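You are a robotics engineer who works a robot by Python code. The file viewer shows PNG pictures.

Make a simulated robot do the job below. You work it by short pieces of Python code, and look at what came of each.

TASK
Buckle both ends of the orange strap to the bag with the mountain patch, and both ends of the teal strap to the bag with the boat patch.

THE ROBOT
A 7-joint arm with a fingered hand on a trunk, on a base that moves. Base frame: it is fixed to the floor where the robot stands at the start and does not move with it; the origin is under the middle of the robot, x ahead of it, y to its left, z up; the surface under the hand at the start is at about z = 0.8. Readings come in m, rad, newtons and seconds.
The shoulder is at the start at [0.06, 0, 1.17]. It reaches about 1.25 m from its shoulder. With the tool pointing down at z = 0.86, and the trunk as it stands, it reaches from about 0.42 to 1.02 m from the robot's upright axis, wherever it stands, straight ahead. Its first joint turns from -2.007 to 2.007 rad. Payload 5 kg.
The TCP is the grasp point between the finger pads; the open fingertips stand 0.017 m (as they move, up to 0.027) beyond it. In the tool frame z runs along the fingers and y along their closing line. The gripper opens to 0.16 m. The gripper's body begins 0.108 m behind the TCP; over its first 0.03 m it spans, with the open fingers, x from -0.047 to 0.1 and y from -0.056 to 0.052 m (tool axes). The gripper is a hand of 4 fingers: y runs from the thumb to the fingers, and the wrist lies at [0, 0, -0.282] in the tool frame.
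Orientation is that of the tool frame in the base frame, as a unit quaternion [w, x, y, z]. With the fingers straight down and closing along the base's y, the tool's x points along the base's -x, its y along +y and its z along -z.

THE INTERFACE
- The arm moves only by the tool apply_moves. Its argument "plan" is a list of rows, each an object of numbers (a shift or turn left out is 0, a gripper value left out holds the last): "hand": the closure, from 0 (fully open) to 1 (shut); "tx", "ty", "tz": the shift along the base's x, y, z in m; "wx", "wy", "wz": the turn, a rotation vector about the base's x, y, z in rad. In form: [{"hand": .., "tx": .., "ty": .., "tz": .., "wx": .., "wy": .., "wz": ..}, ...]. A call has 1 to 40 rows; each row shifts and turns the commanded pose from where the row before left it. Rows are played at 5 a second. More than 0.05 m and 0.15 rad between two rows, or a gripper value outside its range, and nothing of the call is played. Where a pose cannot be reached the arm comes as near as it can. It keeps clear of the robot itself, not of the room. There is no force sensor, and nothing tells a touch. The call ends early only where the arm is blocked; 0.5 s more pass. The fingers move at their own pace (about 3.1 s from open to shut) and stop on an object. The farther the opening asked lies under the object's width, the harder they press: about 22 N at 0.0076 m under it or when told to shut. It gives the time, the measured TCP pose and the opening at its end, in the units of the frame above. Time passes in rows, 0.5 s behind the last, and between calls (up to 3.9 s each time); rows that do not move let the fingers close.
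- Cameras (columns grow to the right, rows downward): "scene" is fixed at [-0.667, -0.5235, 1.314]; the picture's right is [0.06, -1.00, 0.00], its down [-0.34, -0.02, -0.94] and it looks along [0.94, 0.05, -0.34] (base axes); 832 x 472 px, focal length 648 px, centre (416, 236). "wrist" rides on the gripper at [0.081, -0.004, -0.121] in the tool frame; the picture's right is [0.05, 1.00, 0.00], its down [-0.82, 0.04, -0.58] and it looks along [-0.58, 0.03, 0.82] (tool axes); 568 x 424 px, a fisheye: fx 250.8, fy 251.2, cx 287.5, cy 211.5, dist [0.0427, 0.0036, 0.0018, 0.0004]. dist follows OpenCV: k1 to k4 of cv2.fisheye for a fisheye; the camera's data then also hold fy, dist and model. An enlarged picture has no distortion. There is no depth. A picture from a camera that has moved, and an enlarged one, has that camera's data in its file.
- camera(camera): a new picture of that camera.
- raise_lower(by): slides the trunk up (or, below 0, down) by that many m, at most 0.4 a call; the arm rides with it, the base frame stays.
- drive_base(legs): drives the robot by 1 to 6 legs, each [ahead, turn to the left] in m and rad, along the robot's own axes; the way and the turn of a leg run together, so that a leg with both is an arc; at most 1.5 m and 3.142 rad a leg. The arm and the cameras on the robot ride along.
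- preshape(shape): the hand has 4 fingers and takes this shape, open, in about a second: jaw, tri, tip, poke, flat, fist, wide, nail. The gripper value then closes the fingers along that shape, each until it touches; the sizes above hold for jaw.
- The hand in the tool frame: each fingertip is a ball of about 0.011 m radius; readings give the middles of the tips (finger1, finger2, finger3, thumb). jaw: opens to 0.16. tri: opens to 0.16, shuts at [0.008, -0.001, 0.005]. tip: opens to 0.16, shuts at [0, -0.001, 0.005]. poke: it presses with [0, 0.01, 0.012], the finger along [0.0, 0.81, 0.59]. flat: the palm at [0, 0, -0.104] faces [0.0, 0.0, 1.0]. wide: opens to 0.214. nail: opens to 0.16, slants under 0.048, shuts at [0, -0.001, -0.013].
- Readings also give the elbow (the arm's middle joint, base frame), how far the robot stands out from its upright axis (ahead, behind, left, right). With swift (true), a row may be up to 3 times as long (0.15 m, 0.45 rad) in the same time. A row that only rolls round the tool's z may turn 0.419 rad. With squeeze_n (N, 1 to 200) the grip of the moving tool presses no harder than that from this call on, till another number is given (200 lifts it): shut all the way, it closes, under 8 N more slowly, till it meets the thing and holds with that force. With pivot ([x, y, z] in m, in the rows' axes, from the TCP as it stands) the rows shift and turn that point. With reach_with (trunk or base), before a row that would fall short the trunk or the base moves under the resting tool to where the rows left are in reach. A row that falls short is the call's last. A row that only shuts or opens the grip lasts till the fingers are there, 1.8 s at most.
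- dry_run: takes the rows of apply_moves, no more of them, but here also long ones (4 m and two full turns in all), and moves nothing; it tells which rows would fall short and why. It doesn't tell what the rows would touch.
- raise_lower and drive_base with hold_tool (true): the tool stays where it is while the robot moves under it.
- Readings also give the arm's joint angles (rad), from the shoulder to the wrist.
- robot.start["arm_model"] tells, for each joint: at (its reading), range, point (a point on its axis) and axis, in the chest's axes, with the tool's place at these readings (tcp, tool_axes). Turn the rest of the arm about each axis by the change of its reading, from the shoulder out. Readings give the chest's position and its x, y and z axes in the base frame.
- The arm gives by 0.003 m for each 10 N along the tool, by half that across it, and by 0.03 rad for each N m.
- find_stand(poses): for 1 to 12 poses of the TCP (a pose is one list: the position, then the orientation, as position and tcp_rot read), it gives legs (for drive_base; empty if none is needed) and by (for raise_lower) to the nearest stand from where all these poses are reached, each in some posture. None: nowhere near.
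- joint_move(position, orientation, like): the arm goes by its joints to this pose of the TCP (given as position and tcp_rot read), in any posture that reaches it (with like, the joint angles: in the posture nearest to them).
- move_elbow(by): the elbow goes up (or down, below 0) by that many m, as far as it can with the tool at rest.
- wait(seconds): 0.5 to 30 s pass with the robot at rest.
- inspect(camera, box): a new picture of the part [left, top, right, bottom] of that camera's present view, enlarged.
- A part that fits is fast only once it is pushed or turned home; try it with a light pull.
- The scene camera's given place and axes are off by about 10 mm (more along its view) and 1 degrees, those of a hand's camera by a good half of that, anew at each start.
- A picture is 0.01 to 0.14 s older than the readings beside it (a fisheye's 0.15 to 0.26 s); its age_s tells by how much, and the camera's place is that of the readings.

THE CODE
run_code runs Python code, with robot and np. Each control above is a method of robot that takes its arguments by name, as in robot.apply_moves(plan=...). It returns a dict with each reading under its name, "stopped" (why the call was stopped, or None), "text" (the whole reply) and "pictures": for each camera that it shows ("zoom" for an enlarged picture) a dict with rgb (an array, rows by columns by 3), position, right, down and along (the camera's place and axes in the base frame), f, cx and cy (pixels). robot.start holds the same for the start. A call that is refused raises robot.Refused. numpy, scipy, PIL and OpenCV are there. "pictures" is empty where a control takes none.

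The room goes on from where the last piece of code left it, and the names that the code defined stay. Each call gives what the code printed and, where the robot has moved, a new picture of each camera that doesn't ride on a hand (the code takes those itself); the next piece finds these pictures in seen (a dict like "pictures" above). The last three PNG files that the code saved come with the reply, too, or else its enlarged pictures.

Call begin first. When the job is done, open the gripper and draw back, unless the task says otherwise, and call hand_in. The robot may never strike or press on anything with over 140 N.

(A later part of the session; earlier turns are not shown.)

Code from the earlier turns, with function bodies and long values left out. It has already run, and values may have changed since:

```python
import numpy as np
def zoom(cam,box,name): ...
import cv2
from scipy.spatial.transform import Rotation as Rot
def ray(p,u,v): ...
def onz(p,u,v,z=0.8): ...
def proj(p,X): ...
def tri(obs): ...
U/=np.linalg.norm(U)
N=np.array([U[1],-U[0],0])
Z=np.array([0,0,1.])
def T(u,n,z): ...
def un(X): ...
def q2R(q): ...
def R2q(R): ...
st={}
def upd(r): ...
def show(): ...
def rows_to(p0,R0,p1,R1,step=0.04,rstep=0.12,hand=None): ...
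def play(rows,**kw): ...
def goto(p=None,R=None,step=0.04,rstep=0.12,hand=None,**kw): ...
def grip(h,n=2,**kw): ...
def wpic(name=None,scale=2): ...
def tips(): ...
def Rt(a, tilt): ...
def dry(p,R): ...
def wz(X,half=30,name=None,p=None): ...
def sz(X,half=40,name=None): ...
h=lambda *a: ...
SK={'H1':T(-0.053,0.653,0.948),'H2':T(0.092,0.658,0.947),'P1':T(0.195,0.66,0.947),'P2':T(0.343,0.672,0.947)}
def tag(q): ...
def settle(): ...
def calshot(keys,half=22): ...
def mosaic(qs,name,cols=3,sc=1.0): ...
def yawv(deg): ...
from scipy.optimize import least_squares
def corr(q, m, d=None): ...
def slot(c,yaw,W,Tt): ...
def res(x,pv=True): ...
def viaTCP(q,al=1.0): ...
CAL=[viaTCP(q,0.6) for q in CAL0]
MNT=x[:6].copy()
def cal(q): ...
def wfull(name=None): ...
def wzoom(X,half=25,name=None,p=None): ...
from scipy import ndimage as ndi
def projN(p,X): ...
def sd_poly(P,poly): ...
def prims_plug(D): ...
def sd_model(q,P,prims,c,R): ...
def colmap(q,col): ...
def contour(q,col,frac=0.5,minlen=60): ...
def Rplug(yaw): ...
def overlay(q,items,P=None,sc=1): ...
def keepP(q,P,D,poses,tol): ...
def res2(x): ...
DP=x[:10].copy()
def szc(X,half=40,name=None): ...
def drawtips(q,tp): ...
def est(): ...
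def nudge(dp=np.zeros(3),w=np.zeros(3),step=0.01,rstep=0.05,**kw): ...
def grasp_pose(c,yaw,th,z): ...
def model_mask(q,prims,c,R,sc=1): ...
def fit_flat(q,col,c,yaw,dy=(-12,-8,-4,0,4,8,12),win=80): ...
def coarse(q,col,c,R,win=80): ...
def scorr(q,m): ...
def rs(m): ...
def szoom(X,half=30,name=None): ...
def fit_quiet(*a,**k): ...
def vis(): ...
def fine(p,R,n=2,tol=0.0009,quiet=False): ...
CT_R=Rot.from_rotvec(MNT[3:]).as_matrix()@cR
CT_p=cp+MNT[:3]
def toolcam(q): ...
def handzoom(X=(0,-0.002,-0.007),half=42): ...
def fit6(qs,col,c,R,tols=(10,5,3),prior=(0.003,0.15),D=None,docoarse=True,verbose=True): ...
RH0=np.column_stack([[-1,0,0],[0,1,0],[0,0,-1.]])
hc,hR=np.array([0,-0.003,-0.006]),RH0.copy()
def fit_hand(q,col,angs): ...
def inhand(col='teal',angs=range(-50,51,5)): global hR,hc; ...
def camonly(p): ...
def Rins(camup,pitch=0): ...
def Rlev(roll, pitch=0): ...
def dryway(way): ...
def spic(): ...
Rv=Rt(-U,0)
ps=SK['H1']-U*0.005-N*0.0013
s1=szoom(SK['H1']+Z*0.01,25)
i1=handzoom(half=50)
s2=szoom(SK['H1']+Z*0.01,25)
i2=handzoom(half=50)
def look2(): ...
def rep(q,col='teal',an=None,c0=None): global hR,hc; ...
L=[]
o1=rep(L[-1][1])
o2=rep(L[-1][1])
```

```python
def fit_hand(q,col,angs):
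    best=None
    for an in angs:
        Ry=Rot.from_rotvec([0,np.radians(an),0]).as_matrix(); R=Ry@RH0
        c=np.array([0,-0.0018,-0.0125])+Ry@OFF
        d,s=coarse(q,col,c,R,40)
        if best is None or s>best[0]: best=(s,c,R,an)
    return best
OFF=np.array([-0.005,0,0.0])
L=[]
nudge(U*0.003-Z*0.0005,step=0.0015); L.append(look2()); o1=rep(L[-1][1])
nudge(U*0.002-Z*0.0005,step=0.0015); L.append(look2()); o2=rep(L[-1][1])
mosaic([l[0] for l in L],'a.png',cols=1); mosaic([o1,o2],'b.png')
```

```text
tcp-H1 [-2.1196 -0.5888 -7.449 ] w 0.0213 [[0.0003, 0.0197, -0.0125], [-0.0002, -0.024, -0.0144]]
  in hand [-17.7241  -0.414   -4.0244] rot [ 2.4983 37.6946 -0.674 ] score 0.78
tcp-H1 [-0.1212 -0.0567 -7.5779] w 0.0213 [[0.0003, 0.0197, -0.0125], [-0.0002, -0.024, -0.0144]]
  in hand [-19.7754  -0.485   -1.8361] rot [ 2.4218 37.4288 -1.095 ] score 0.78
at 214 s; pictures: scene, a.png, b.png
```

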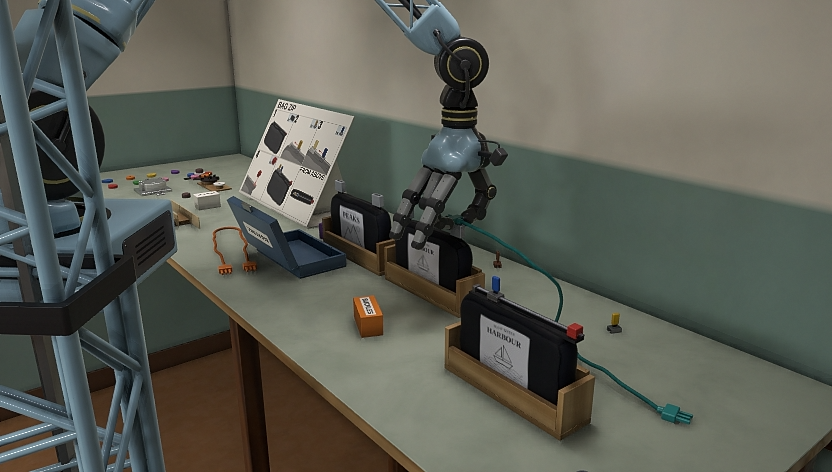

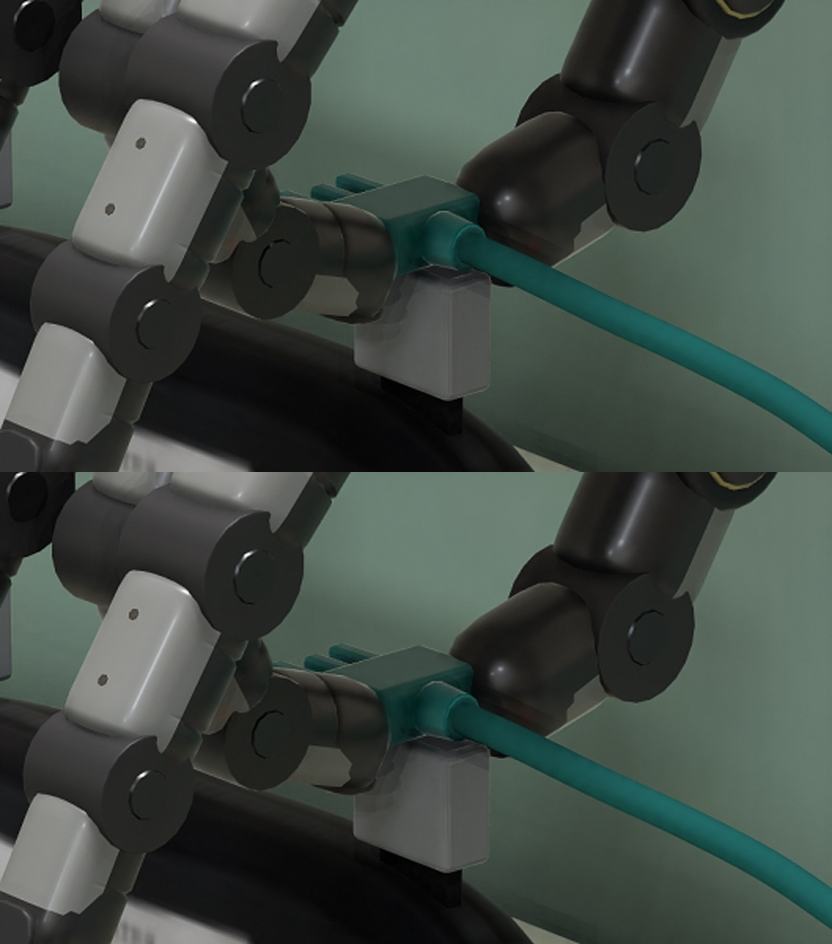

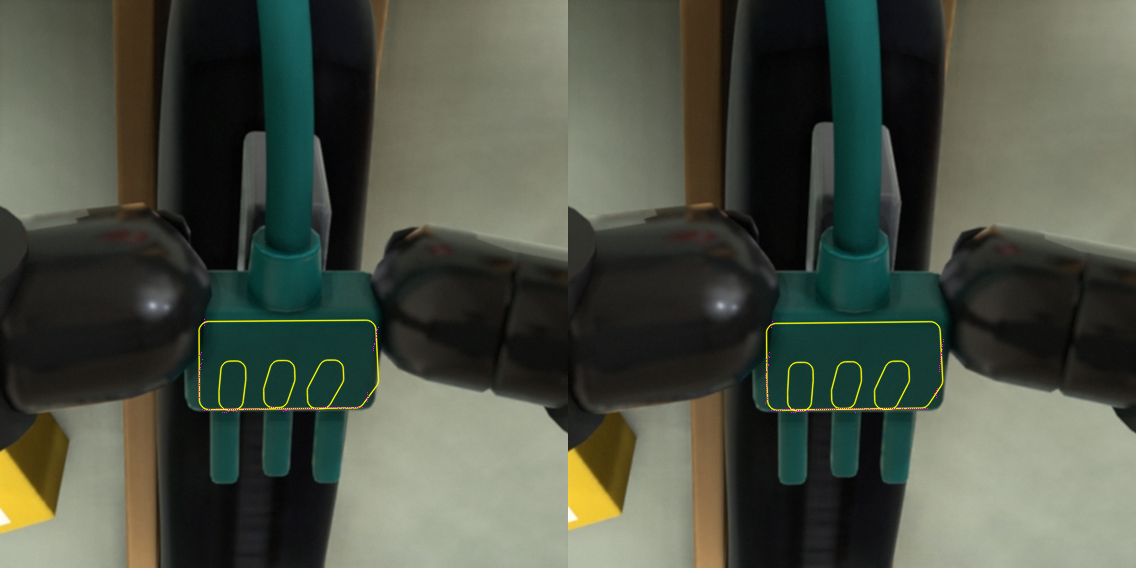

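```python
def fit_hand(q,col,angs):
    best=None
    for an in angs:
        Ry=Rot.from_rotvec([0,np.radians(an),0]).as_matrix(); R=Ry@RH0
        c=np.array([0,-0.0018,-0.0125])+Ry@OFF
        d,s=coarse(q,col,c,R,40); s*=model_mask(q,prims_plug(DP),c,R).sum()**0.75/1000
        if best is None or s>best[0]: best=(s,c,R,an)
    return best
o0=rep(L[-1][1],an=(-10,0,10))
PP=np.array([0,0,-0.013])
def pivot_to(R1,pt=PP,rstep=0.05,dp=np.zeros(3)):
    w=Rot.from_matrix(R1@st['R'].T).as_rotvec()
    return play(rows_to(np.zeros(3),np.eye(3),dp,Rot.from_rotvec(w).as_matrix(),0.01,rstep),pivot=[float(v) for v in st['R']@pt])
L=[]
pivot_to(Rt(-U,np.radians(-28))); L.append(look2()); o1=rep(L[-1][1],an=(10,20,30))
grip(1.0,n=3,squeeze_n=18); L.append(look2()); o2=rep(L[-1][1],an=(10,20,30)); print(tips().tolist())
mosaic([l[0] for l in L],'a.png',cols=1); mosaic([o0,o1,o2],'b.png')
```

```text
in hand [ -5.8966  -2.5339 -12.8736] rot [-0.3984 -0.9126 -3.3433] score 1.82
tcp-H1 [ 7.1386  0.8035 -4.7162] w 0.0206 [[0.0003, 0.0197, -0.0125], [-0.0002, -0.024, -0.0144]]
  in hand [ -5.709   -2.0996 -13.1721] rot [ 1.1552 10.5971 -0.9649] score 1.69
tcp-H1 [ 7.138   0.8027 -4.7772] w 0.0196 [[-0.0001, 0.0192, -0.0121], [-0.0002, -0.024, -0.0144]]
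  in hand [ -5.6814  -2.3354 -13.3471] rot [ 1.2395  9.8216 -1.0134] score 1.66
[[0.0304, 0.0952, 0.0036], [-0.0001, 0.0192, -0.0121], [-0.0304, 0.0947, 0.0045], [-0.0002, -0.024, -0.0144]]
at 218 s; pictures: scene, a.png, b.png
```

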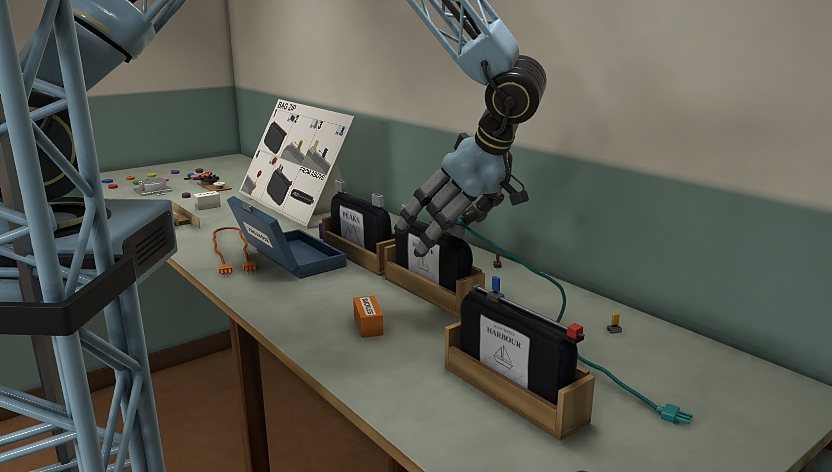

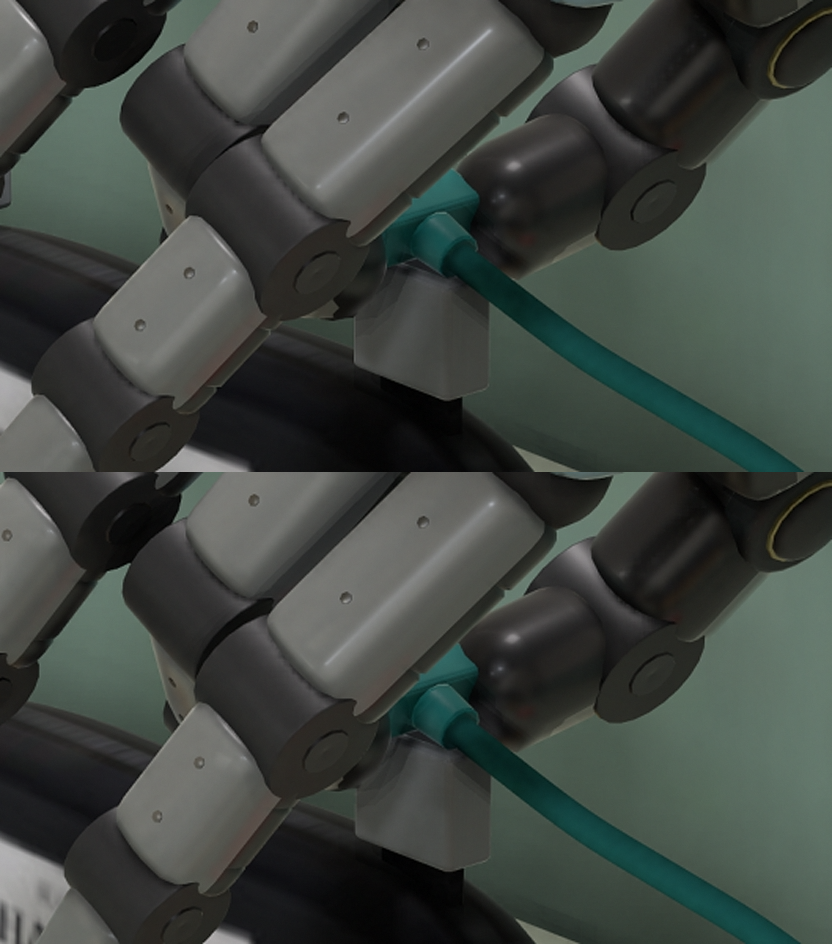

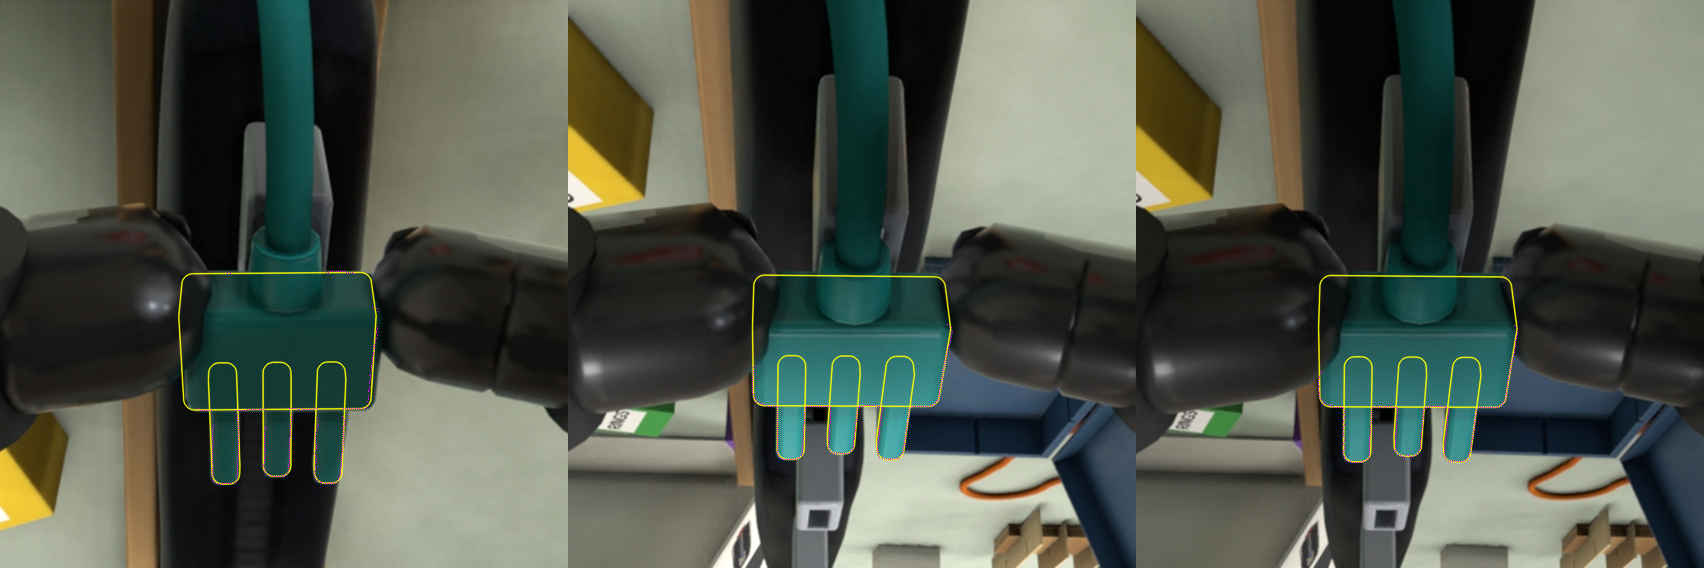

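```python
way=[(T(-0.06,0.657,1.01),st['R']),(T(-0.12,0.66,1.08),Rlev(100,45)),(T(-0.12,0.66,1.09),Rlev(90,10)),(T(-0.09,0.665,1.07),Rlev(45,10)),(T(-0.0486,0.668,1.025),Rlev(0,10))]
dryway(way)
nudge(Z*0.02,step=0.005)
ims=[];hs=[]
for w_ in way:
    goto(*w_,step=0.012,rstep=0.07); settle(); show(); hs.append(rep(handzoom(half=50),an=(-20,-10,0,10,20))); ims.append(spic())
mosaic(ims[1:4],'a.png',cols=1); mosaic(hs[2:],'b.png'); wfull('c.png')
```

```text
every row is in reach
fingertips at the last pose, as now bent (base frame): [[0.345, -0.599, 1.053], [0.388, -0.532, 1.026], [0.338, -0.591, 0.994], [0.418, -0.502, 1.027]]
t 221.3 pos [ 0.3964 -0.5284  1.0093] un [-0.059   0.6579  1.0093] w 0.0195 q [0.888, 0.623, -0.421, 1.794, 0.764, 1.141, 2.255] elb [0.2487, -0.2631, 1.5497]
  in hand [ -5.8878  -2.2659 -13.0678] rot [ 1.8274  7.4061 -0.8848] score 1.72
goto err [-0.0029 -0.001   0.002 ] 0.007283166274314702
t 225.0 pos [ 0.351  -0.5715  1.0814] un [-0.1216  0.6596  1.0814] w 0.0189 q [0.946, 0.258, -0.298, 2.318, 2.061, 0.382, 0.993] elb [0.1451, -0.1415, 1.6421]
  in hand [ -6.3299  -2.4875 -13.0173] rot [ 0.5668  0.1441 -0.6007] score 1.80
t 230.2 pos [ 0.3521 -0.571   1.0892] un [-0.1204  0.6599  1.0892] w 0.0196 q [0.904, 0.532, -0.412, 2.513, 2.691, 1.361, 0.243] elb [0.2238, -0.2368, 1.578]
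  in hand [ -8.7001  -1.9605 -10.8249] rot [ 1.0745 -6.9382  0.2325] score 1.81
t 236.0 pos [ 0.3786 -0.554   1.0701] un [-0.0893  0.665   1.0701] w 0.02 q [0.693, 0.628, -0.559, 2.524, 2.78, 1.443, -0.461] elb [0.2919, -0.2235, 1.5533]
  in hand [ -6.6186  -1.1618 -13.527 ] rot [  0.3643 -17.1735   0.547 ] score 2.06
goto err [-0.0004 -0.0008  0.0035] 0.03025333572431001
t 242.7 pos [ 0.4101 -0.5296  1.0284] un [-0.0496  0.668   1.0284] w 0.0205 q [1.557, 0.726, 0.48, 2.525, 2.862, 1.342, -1.857] elb [0.084, -0.3593, 1.5184]
  in hand [ -5.4328  -1.0214 -16.0175] rot [ -0.0102 -31.1897   0.1582] score 2.26
at 248 s; pictures: scene, a.png, b.png, c.png
```

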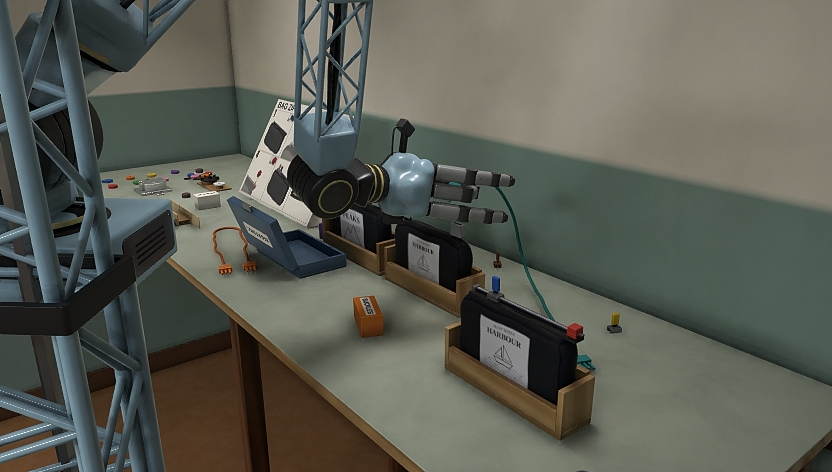

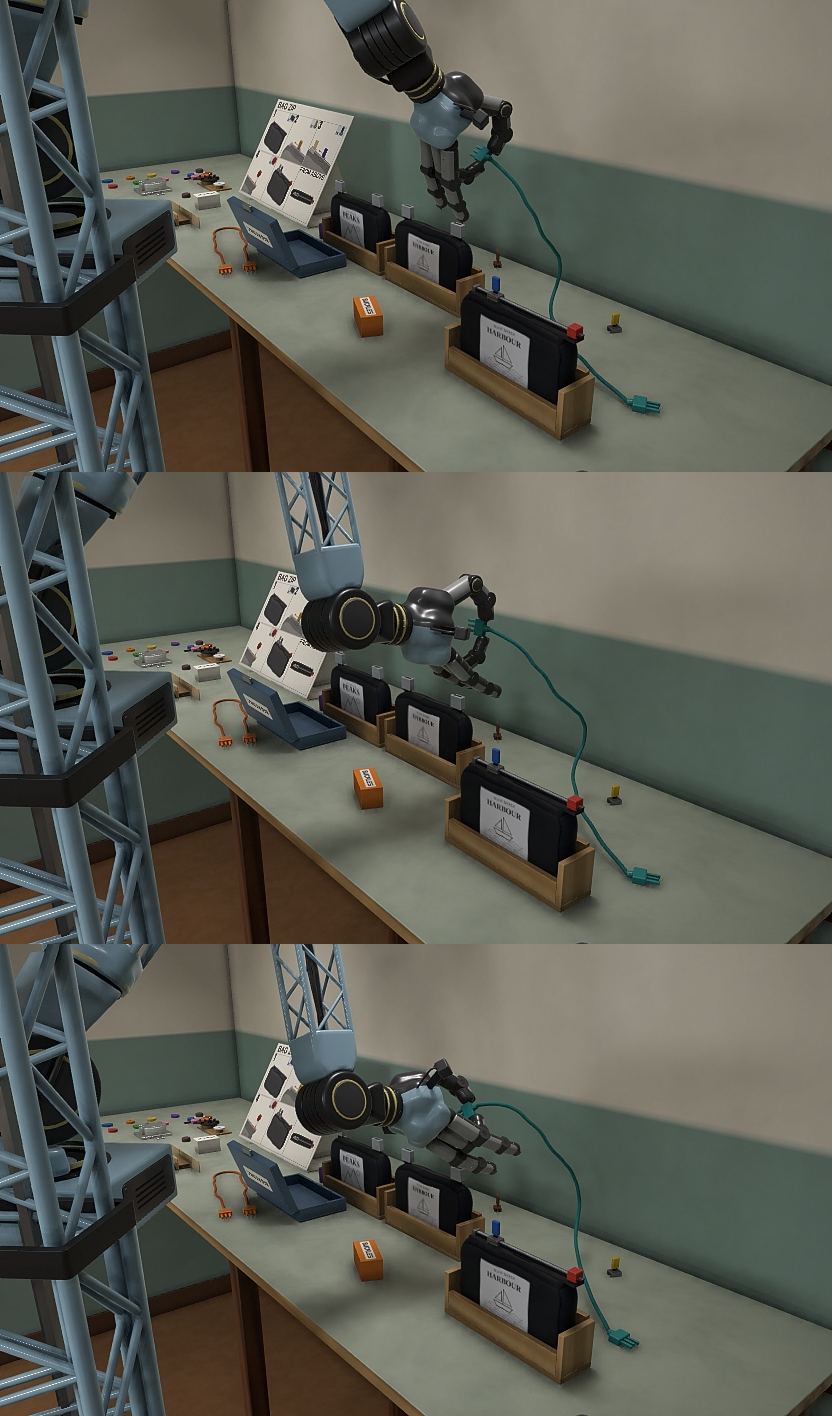

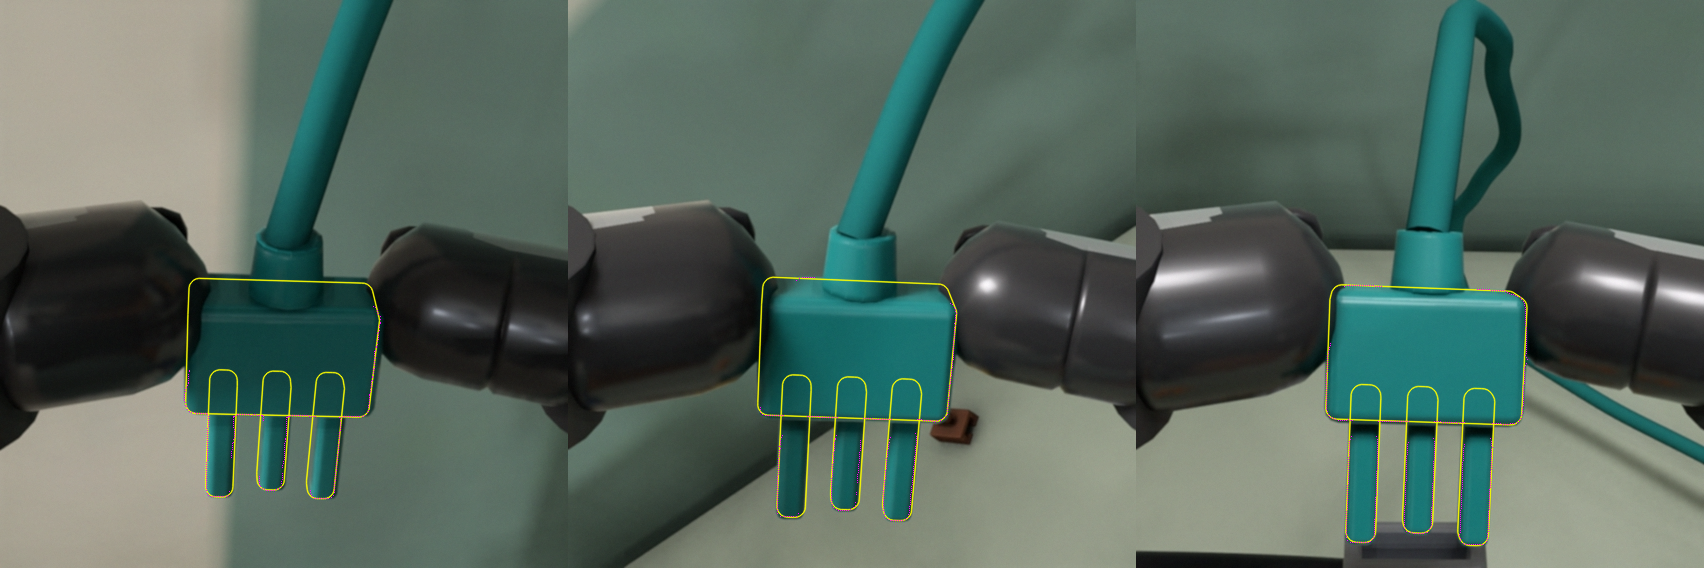

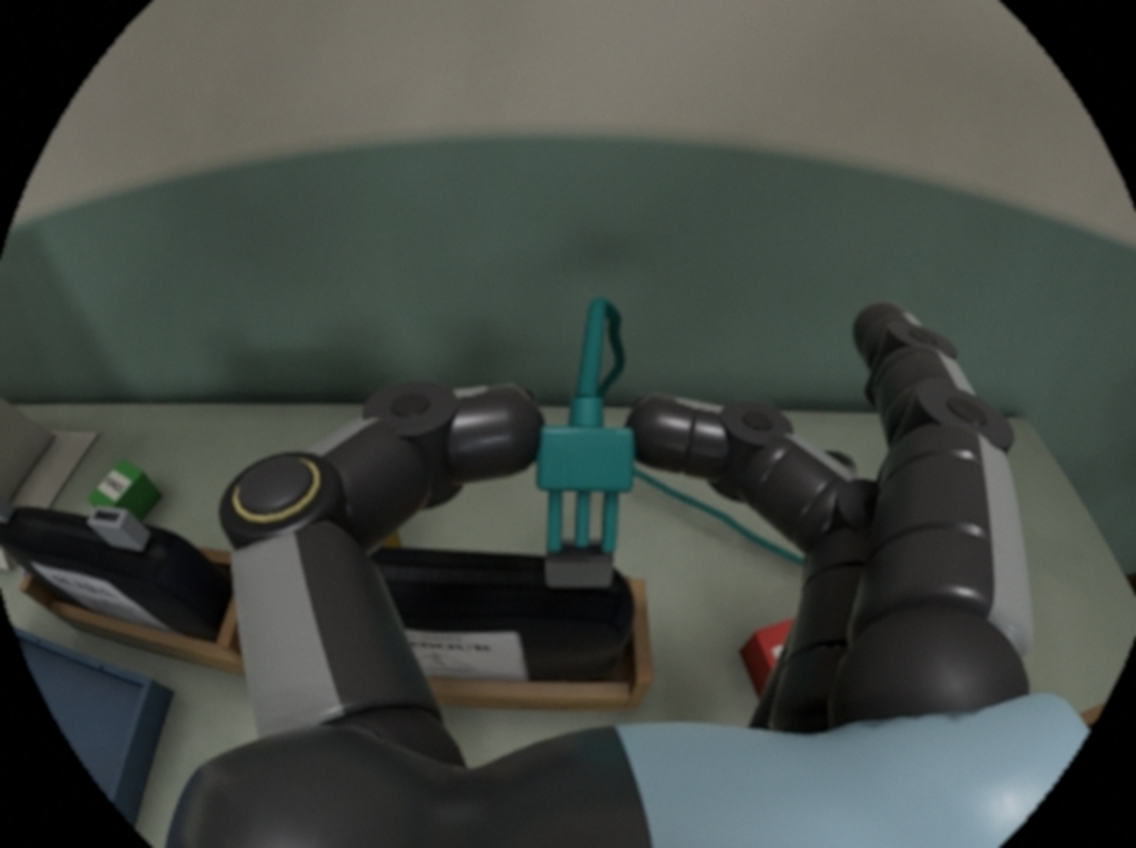

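```python
AM=robot.start['arm_model']; qa=np.array(AM['at']); RNG=np.array(AM['range'])
def fk(q):
    R=np.eye(3); t=np.zeros(3); pts=[]
    for i in range(7):
        P_=np.array(AM['point'][i]); Ri=Rot.from_rotvec(np.array(AM['axis'][i])*(q[i]-qa[i])).as_matrix()
        pts.append(R@P_+t); t=R@(P_-Ri@P_)+t; R=R@Ri
    return R@np.array(AM['tcp'])+t,R@np.array(AM['tool_axes']).T,pts
def ik(p,R,q0,chest,w=0.02):
    mid=RNG.mean(1); hf=(RNG[:,1]-RNG[:,0])/2
    def f(q):
        pp,RR,_=fk(q); return np.r_[(pp+chest-p)*100,Rot.from_matrix(RR@R.T).as_rotvec()*30,w*((q-mid)/hf)**5,0.002*(q-q0)]
    so=least_squares(f,np.clip(q0,RNG[:,0]+1e-3,RNG[:,1]-1e-3),bounds=(RNG[:,0],RNG[:,1])); return so.x,np.linalg.norm(so.fun[:6])
qn=np.array(st['r']['joint angles']); ch=np.array(st['r']['chest position']); print(ch,fk(qn)[0]+ch,st['p'])
tp=SK['H1']+Z*0.02+N*0.012
for dx in(0,-0.1,-0.2):
  for dz in(0,-0.15):
    for pit in(0,):
        q_,e=ik(tp,Rlev(0,pit),qn,ch+[dx,0,dz]); q2,e2=ik(tp,Rlev(0,pit),np.array([1,.3,0,2.3,0,-1.2,1.5]),ch+[dx,0,dz])
        print(dx,dz,np.round(q_,2),'%.3f'%e,np.round(q2,2),'%.3f'%e2)
```

```text
[-0.     -0.0005  1.1693] [ 0.4099 -0.5306  1.0269] [ 0.4101 -0.5296  1.0284]
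0 0 [ 1.61  1.03  0.49  2.45  2.69  1.63 -2.07] 0.000 [ 1.46  0.97  0.35  2.45 -0.4  -1.69  1.21] 0.000
0 -0.15 [ 1.43  0.54  0.36  2.56  2.86  1.45 -1.72] 0.000 [ 1.16  0.51  0.06  2.56 -0.27 -1.49  1.56] 0.000
-0.1 0 [ 1.63  1.18  0.77  2.34  2.81  1.53 -2.3 ] 0.000 [ 1.29  0.98  0.42  2.34 -0.2  -1.63  1.2 ] 0.000
-0.1 -0.15 [ 1.95  1.27  1.22  2.42  2.86  1.29 -2.65] 2.694 [ 0.96  0.54  0.09  2.43 -0.05 -1.4   1.53] 0.000
-0.2 0 [ 1.61  1.4   1.01  2.18  2.86  1.44 -2.58] 0.000 [ 0.4   0.96 -0.35  2.18  0.22 -1.48  1.84] 0.000
-0.2 -0.15 [ 1.79  1.62  1.4   2.25  2.86  1.31 -3.  ] 3.455 [ 0.77  0.59  0.05  2.27  0.12 -1.29  1.51] 0.000
at 248 s; pictures: none, as the robot has not moved
```

```python
grip(1.0,n=3,squeeze_n=200); settle(); print(st['r']['gripper_width']); o0=rep(handzoom(half=55),an=(-40,-30,-20))
goto(T(-0.0486,0.675,1.012),Rlev(0,0),step=0.008,rstep=0.05); settle(); show(); o1=rep(handzoom(half=55),an=(-40,-30,-20))
upd(robot.wait(seconds=2)); show(); o2=rep(handzoom(half=55),an=(-40,-30,-20))
mosaic([o0,o1,o2],'a.png'); szoom(SK['H1']+Z*0.02,70,'b.png')
```

```text
0.0209
  in hand [ -4.3196  -1.3574 -17.5088] rot [ -1.786  -41.5277  -0.1913] score 2.08
goto err [-0.0018 -0.0004 -0.0032] 0.00430811276938011
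t 255.3 pos [ 0.414  -0.5346  1.0089] un [-0.0501  0.6743  1.0089] w 0.021 q [1.52, 0.908, 0.422, 2.473, 2.752, 1.616, -1.948] elb [0.098, -0.4173, 1.4479]
  in hand [ -4.081   -1.2846 -17.7246] rot [ -2.7449 -42.8372  -0.5179] score 2.04
t 259.2 pos [ 0.414  -0.5346  1.0089] un [-0.0501  0.6743  1.0089] w 0.021 q [1.518, 0.908, 0.422, 2.473, 2.752, 1.616, -1.948] elb [0.098, -0.4173, 1.4479]
  in hand [ -3.1733  -1.318  -18.5817] rot [ -2.5825 -42.2344  -0.7363] score 2.01
at 263 s; pictures: scene, a.png, b.png
```

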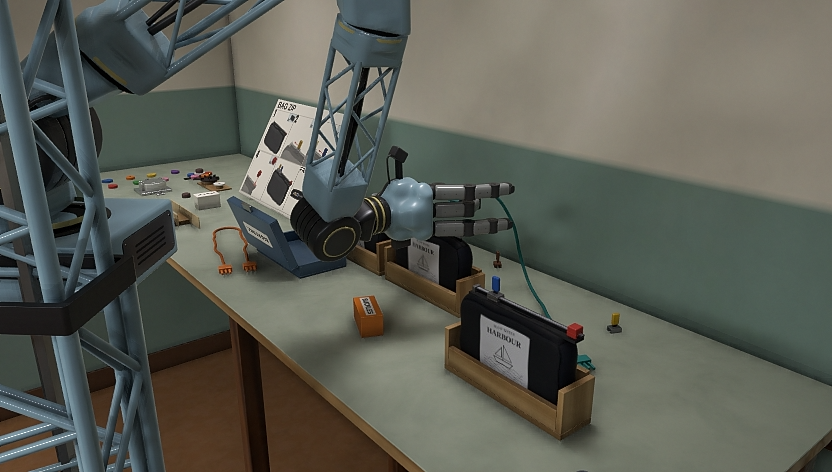

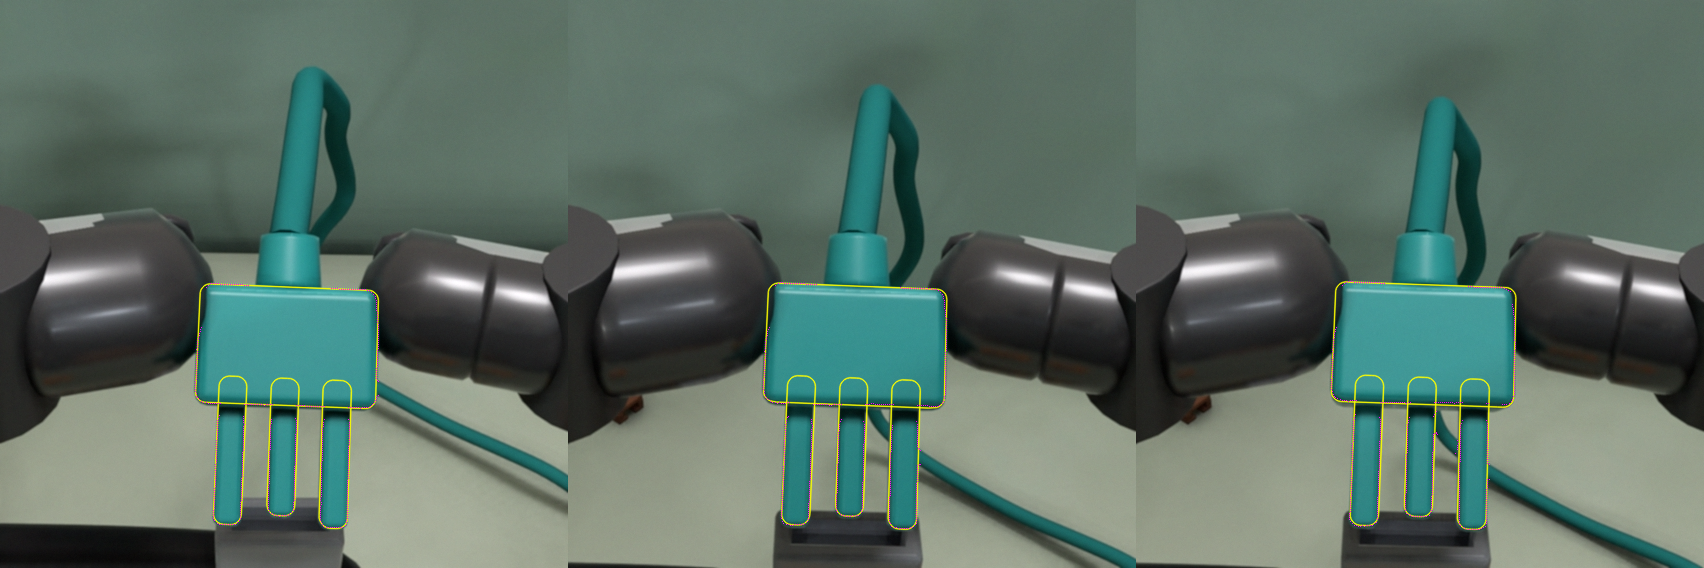

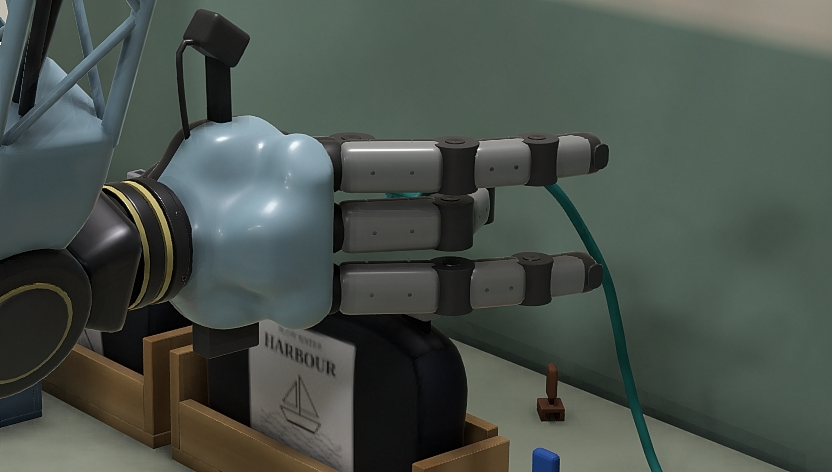

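```python
SW,ST=0.0206,0.0056
def bil(I,uv): return ndi.map_coordinates(I,[uv[:,1]-0.5,uv[:,0]-0.5],order=1,mode='nearest')
def slot_samples(c,yaw,off):
    e=yawv(yaw); f=yawv(yaw+90); P=[];Nn=[]
    for s in(-1,1):
        for t in np.linspace(-0.9,0.9,25): P.append(c+e*SW/2*t+f*s*(ST/2+off)); Nn.append(f*s)
        for t in np.linspace(-0.7,0.7,8): P.append(c+f*ST/2*t+e*s*(SW/2+off)); Nn.append(e*s)
    return np.array(P),np.array(Nn)
def fit_slot(q,c0,yaw=0,rng=0.012,col='teal',verbose=True):
    I=np.log(ndi.gaussian_filter(q['rgb'].astype(float).mean(2),0.7)+6)
    rgb=ndi.gaussian_filter(q['rgb'].astype(float),(1.5,1.5,0)); sat=(rgb.max(2)-rgb.min(2))/(rgb.max(2)+8)
    bad=ndi.binary_dilation(sat>0.4,iterations=2).astype(float)
    def score(c,yaw,d):
        Po,_=slot_samples(c,yaw,d); Pi,_=slot_samples(c,yaw,-d); uo=projN(q,Po)[0]; ui=projN(q,Pi)[0]
        ok=(bil(bad,uo)+bil(bad,ui))<0.1
        return np.sum(np.clip(bil(I,uo)-bil(I,ui),-0.6,0.6)*ok)/len(ok)
    g=np.arange(-rng,rng+1e-6,0.0007)
    s,a,b=max((score(c0+U*a+N*b,yaw,0.0009),a,b) for a in g for b in g)
    from scipy.optimize import minimize
    f=lambda x:-(score(c0+U*x[0]/1e3+N*x[1]/1e3,x[2],0.00015)+0.3*score(c0+U*x[0]/1e3+N*x[1]/1e3,x[2],0.0004))
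    x0=np.array([a*1e3,b*1e3,yaw]); so=minimize(f,x0,method='Nelder-Mead',options=dict(initial_simplex=np.vstack([x0,x0+np.diag([0.5,0.5,1.5])]),xatol=0.01,fatol=1e-5))
    c=c0+U*so.x[0]/1e3+N*so.x[1]/1e3
    im=np.clip(q['rgb']*1.5,0,255).astype(np.uint8)
    pts=projN(q,np.array(slot(c,np.radians(so.x[2]),SW,ST)))[0]; cv2.polylines(im,[np.round((pts-0.5)*16).astype(np.int32)],True,(255,0,0),1,cv2.LINE_AA,4)
    if verbose: print('  slot',un(c),'yaw %.2f score %.2f'%(so.x[2],s))
    return c,so.x[2],im
c,y_,_=fit_slot(CAL[0] if False else corr(CAL[3],MNT),SK['H1']); print(un(SK['H1']))
goto(T(-0.0486,0.706,1.0),Rlev(0,0),step=0.008); settle(); show()
q=wzoom(SK['H1'],30); cH,yH,i1=fit_slot(q,SK['H1'])
o1=rep(handzoom(half=55),an=(-50,-40,-30))
mosaic([i1,o1],'a.png'); wfull('b.png')
```

```text
slot [-0.0484  0.6573  0.9592] yaw 0.63 score 0.60
[-0.0486  0.6574  0.9592]
t 269.7 pos [ 0.438  -0.5571  1.0012] un [-0.0473  0.7071  1.0012] w 0.0206 q [1.501, 0.935, 0.44, 2.398, 2.775, 1.573, -1.946] elb [0.1048, -0.4239, 1.4359]
  slot [-0.0492  0.6593  0.9592] yaw -0.03 score 0.60
  in hand [ -3.5041  -0.9165 -18.1124] rot [ -2.1933 -57.7677  -1.0917] score 2.08
at 270 s; pictures: scene, a.png, b.png
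```

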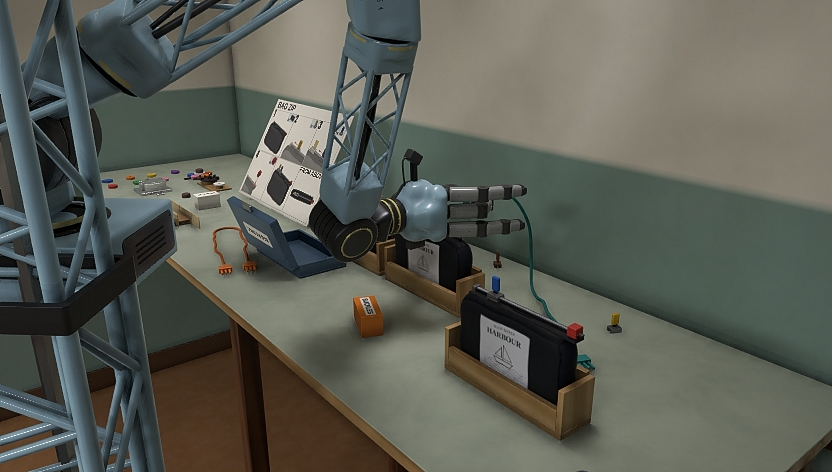

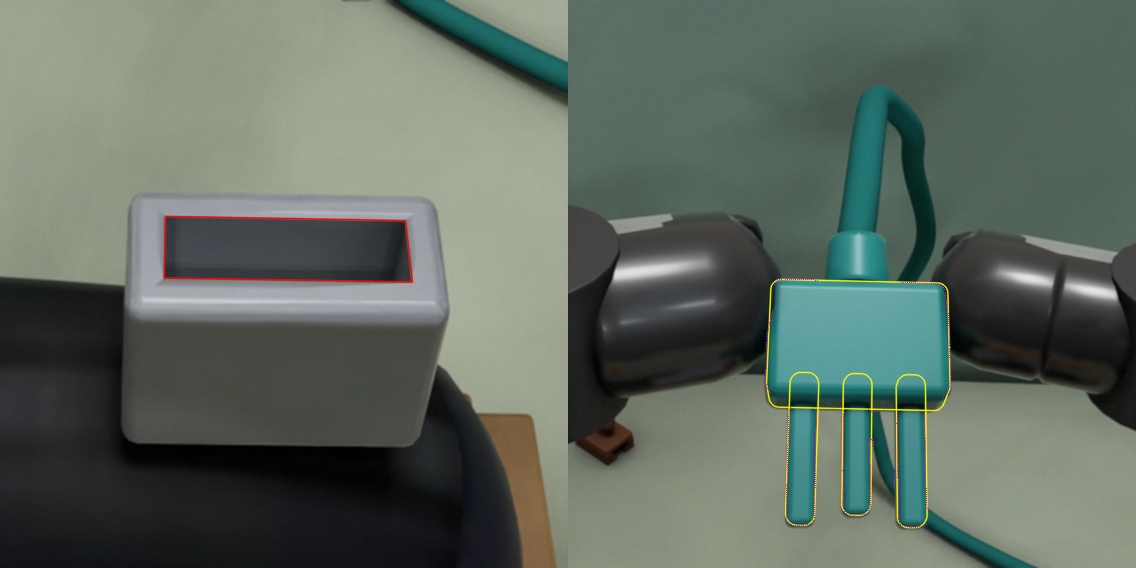

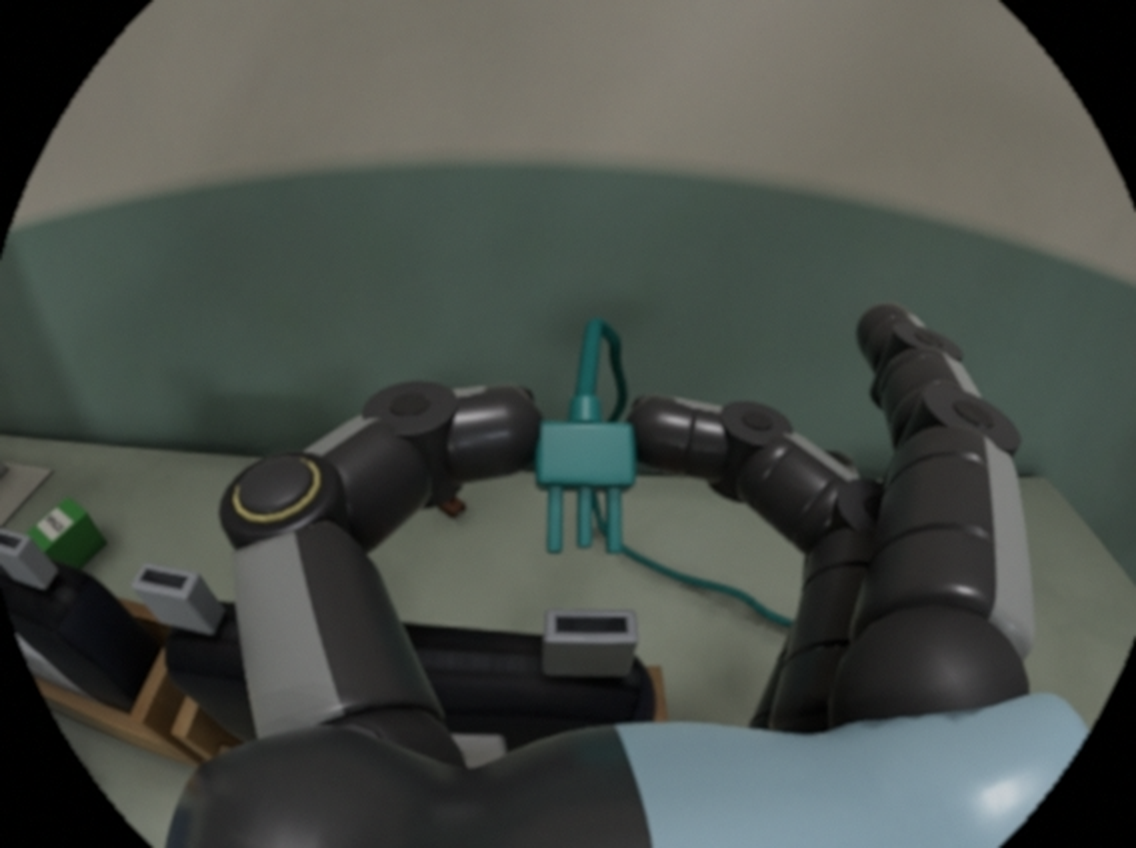

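```python
LT=DP[0]+DP[4]
def state(col='teal',an=None,sock=None,half=70,name=None):
    global hc,hR
    p=wpic(); raw=tag(wz(np.array([-0.012,-0.002,-0.013]),half,p=toolcam(p))); qt=toolcam(raw); qw=cal(raw)
    a0=np.degrees(Rot.from_matrix(hR@RH0.T).as_rotvec()[1])
    s,c,R,a_=fit_hand(qt,col,[a0-12,a0-6,a0,a0+6,a0+12,a0+20] if an is None else an)
    hc,hR,ims=fit6([qt],col,c,R,tols=(10,5,3),verbose=False)
    Rw=np.column_stack([qw['right'],qw['down'],qw['along']])@CT_R.T; pw=qw['position']-Rw@CT_p
    tip=pw+Rw@(hc+hR[:,0]*LT); a=Rw@hR[:,0]; o=dict(pw=pw,Rw=Rw,tip=tip,a=a,Rp=Rw@hR,im=ims[0],qw=qw,qt=qt)
    o['tilt']=np.degrees(np.arctan2(-a@N,-a@Z)); o['side']=np.degrees(np.arcsin(a@U))
    msg='t %.1f hand %s rot %s tilt %.1f side %.1f w %.4f'%(st['r']['time'],np.round(hc*1000,1),np.round(np.degrees(Rot.from_matrix(hR@RH0.T).as_rotvec()),1),o['tilt'],o['side'],st['r']['gripper_width'])
    if sock is not None:
        c,y_,im=fit_slot(qw,sock,col=col,verbose=False); o['slot']=c; o['syaw']=y_
        pts=projN(qw,np.array(slot(c,np.radians(y_),SW,ST)))[0]; cv2.polylines(o['im'],[np.round((pts-0.5)*16).astype(np.int32)],True,(255,0,0),1,cv2.LINE_AA,4)
        msg+=' slot %s yaw %.1f tip-slot %s'%(un(c),y_,np.round(un(tip-c)*1000,1))
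    print(msg); return o
o=state(sock=cH,half=85); ims=[o['im']]
# hook: tips 8 mm under the top, 6 mm behind the rear face
tgt=o['slot']+N*(0.0054+0.007)-Z*0.008
d=tgt-o['tip']; print(un(d))
nudge(d-Z*(d@Z),step=0.01); nudge(Z*(d@Z),step=0.008)
o=state(sock=o['slot']); ims.append(o['im'])
mosaic(ims,'a.png')
```

```text
t 269.7 hand [ -1.4  -1.1 -19.8] rot [ -1.8 -42.1  -1.8] tilt 42.2 side -0.9 w 0.0206 slot [-0.0491  0.6593  0.9592] yaw -0.1 tip-slot [ 3.1 10.1 20.3]
[-0.0031  0.0023 -0.0283]
t 271.6 hand [ -3.3  -1.  -18.3] rot [ -1.9 -55.9  -1.1] tilt 55.9 side 0.1 w 0.0206 slot [-0.0483  0.656   0.9592] yaw 0.3 tip-slot [-0.9 12.3 -4.7]
at 272 s; pictures: scene, a.png
```

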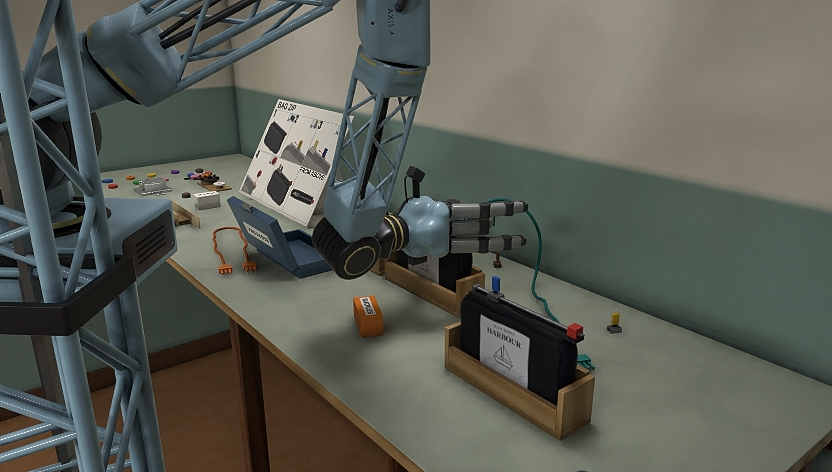

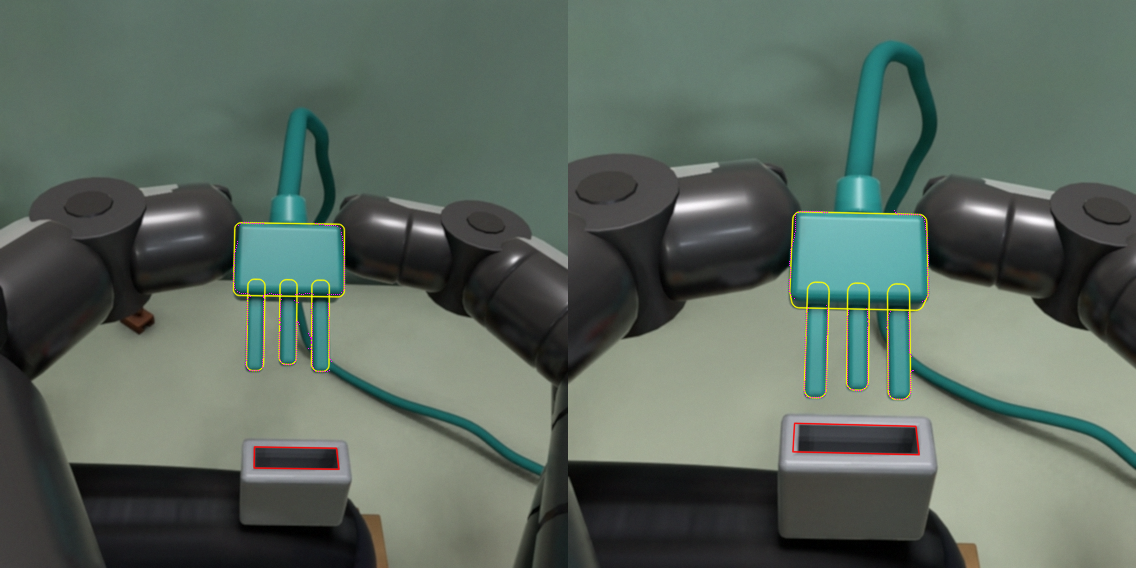

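```python
ims=[]
nudge(-Z*0.003); settle(); o=state(sock=cH); ims.append(o['im'])
nudge(-N*0.005); settle(); o=state(sock=cH); ims.append(o['im'])
grip(1.0,n=1,squeeze_n=4); 
nudge(-N*0.004+Z*0.002,step=0.002); settle(); o=state(sock=cH); ims.append(o['im'])
mosaic(ims,'a.png'); szoom(SK['H1']-Z*0.07,60,'b.png')
```

```text
t 272.7 hand [ -2.2  -1.  -17.3] rot [ -3.  -54.7  -1.7] tilt 54.7 side -0.1 w 0.0206 slot [-0.0501  0.6592  0.9592] yaw 0.1 tip-slot [-0.1 11.  -7.2]
t 273.8 hand [ -3.6  -0.7 -15.4] rot [ -3.8 -64.1  -1.1] tilt 64.2 side 1.1 w 0.0206 slot [-0.0494  0.6581  0.9592] yaw 0.5 tip-slot [ 0.4  7.  -4.3]
t 275.9 hand [ -2.1  -0.4 -16.5] rot [ -3.3 -56.3  -3.6] tilt 56.4 side -1.5 w 0.0207 slot [-0.0499  0.6528  0.9592] yaw 0.5 tip-slot [-0.8  7.9 -3.6]
at 276 s; pictures: scene, a.png, b.png
```

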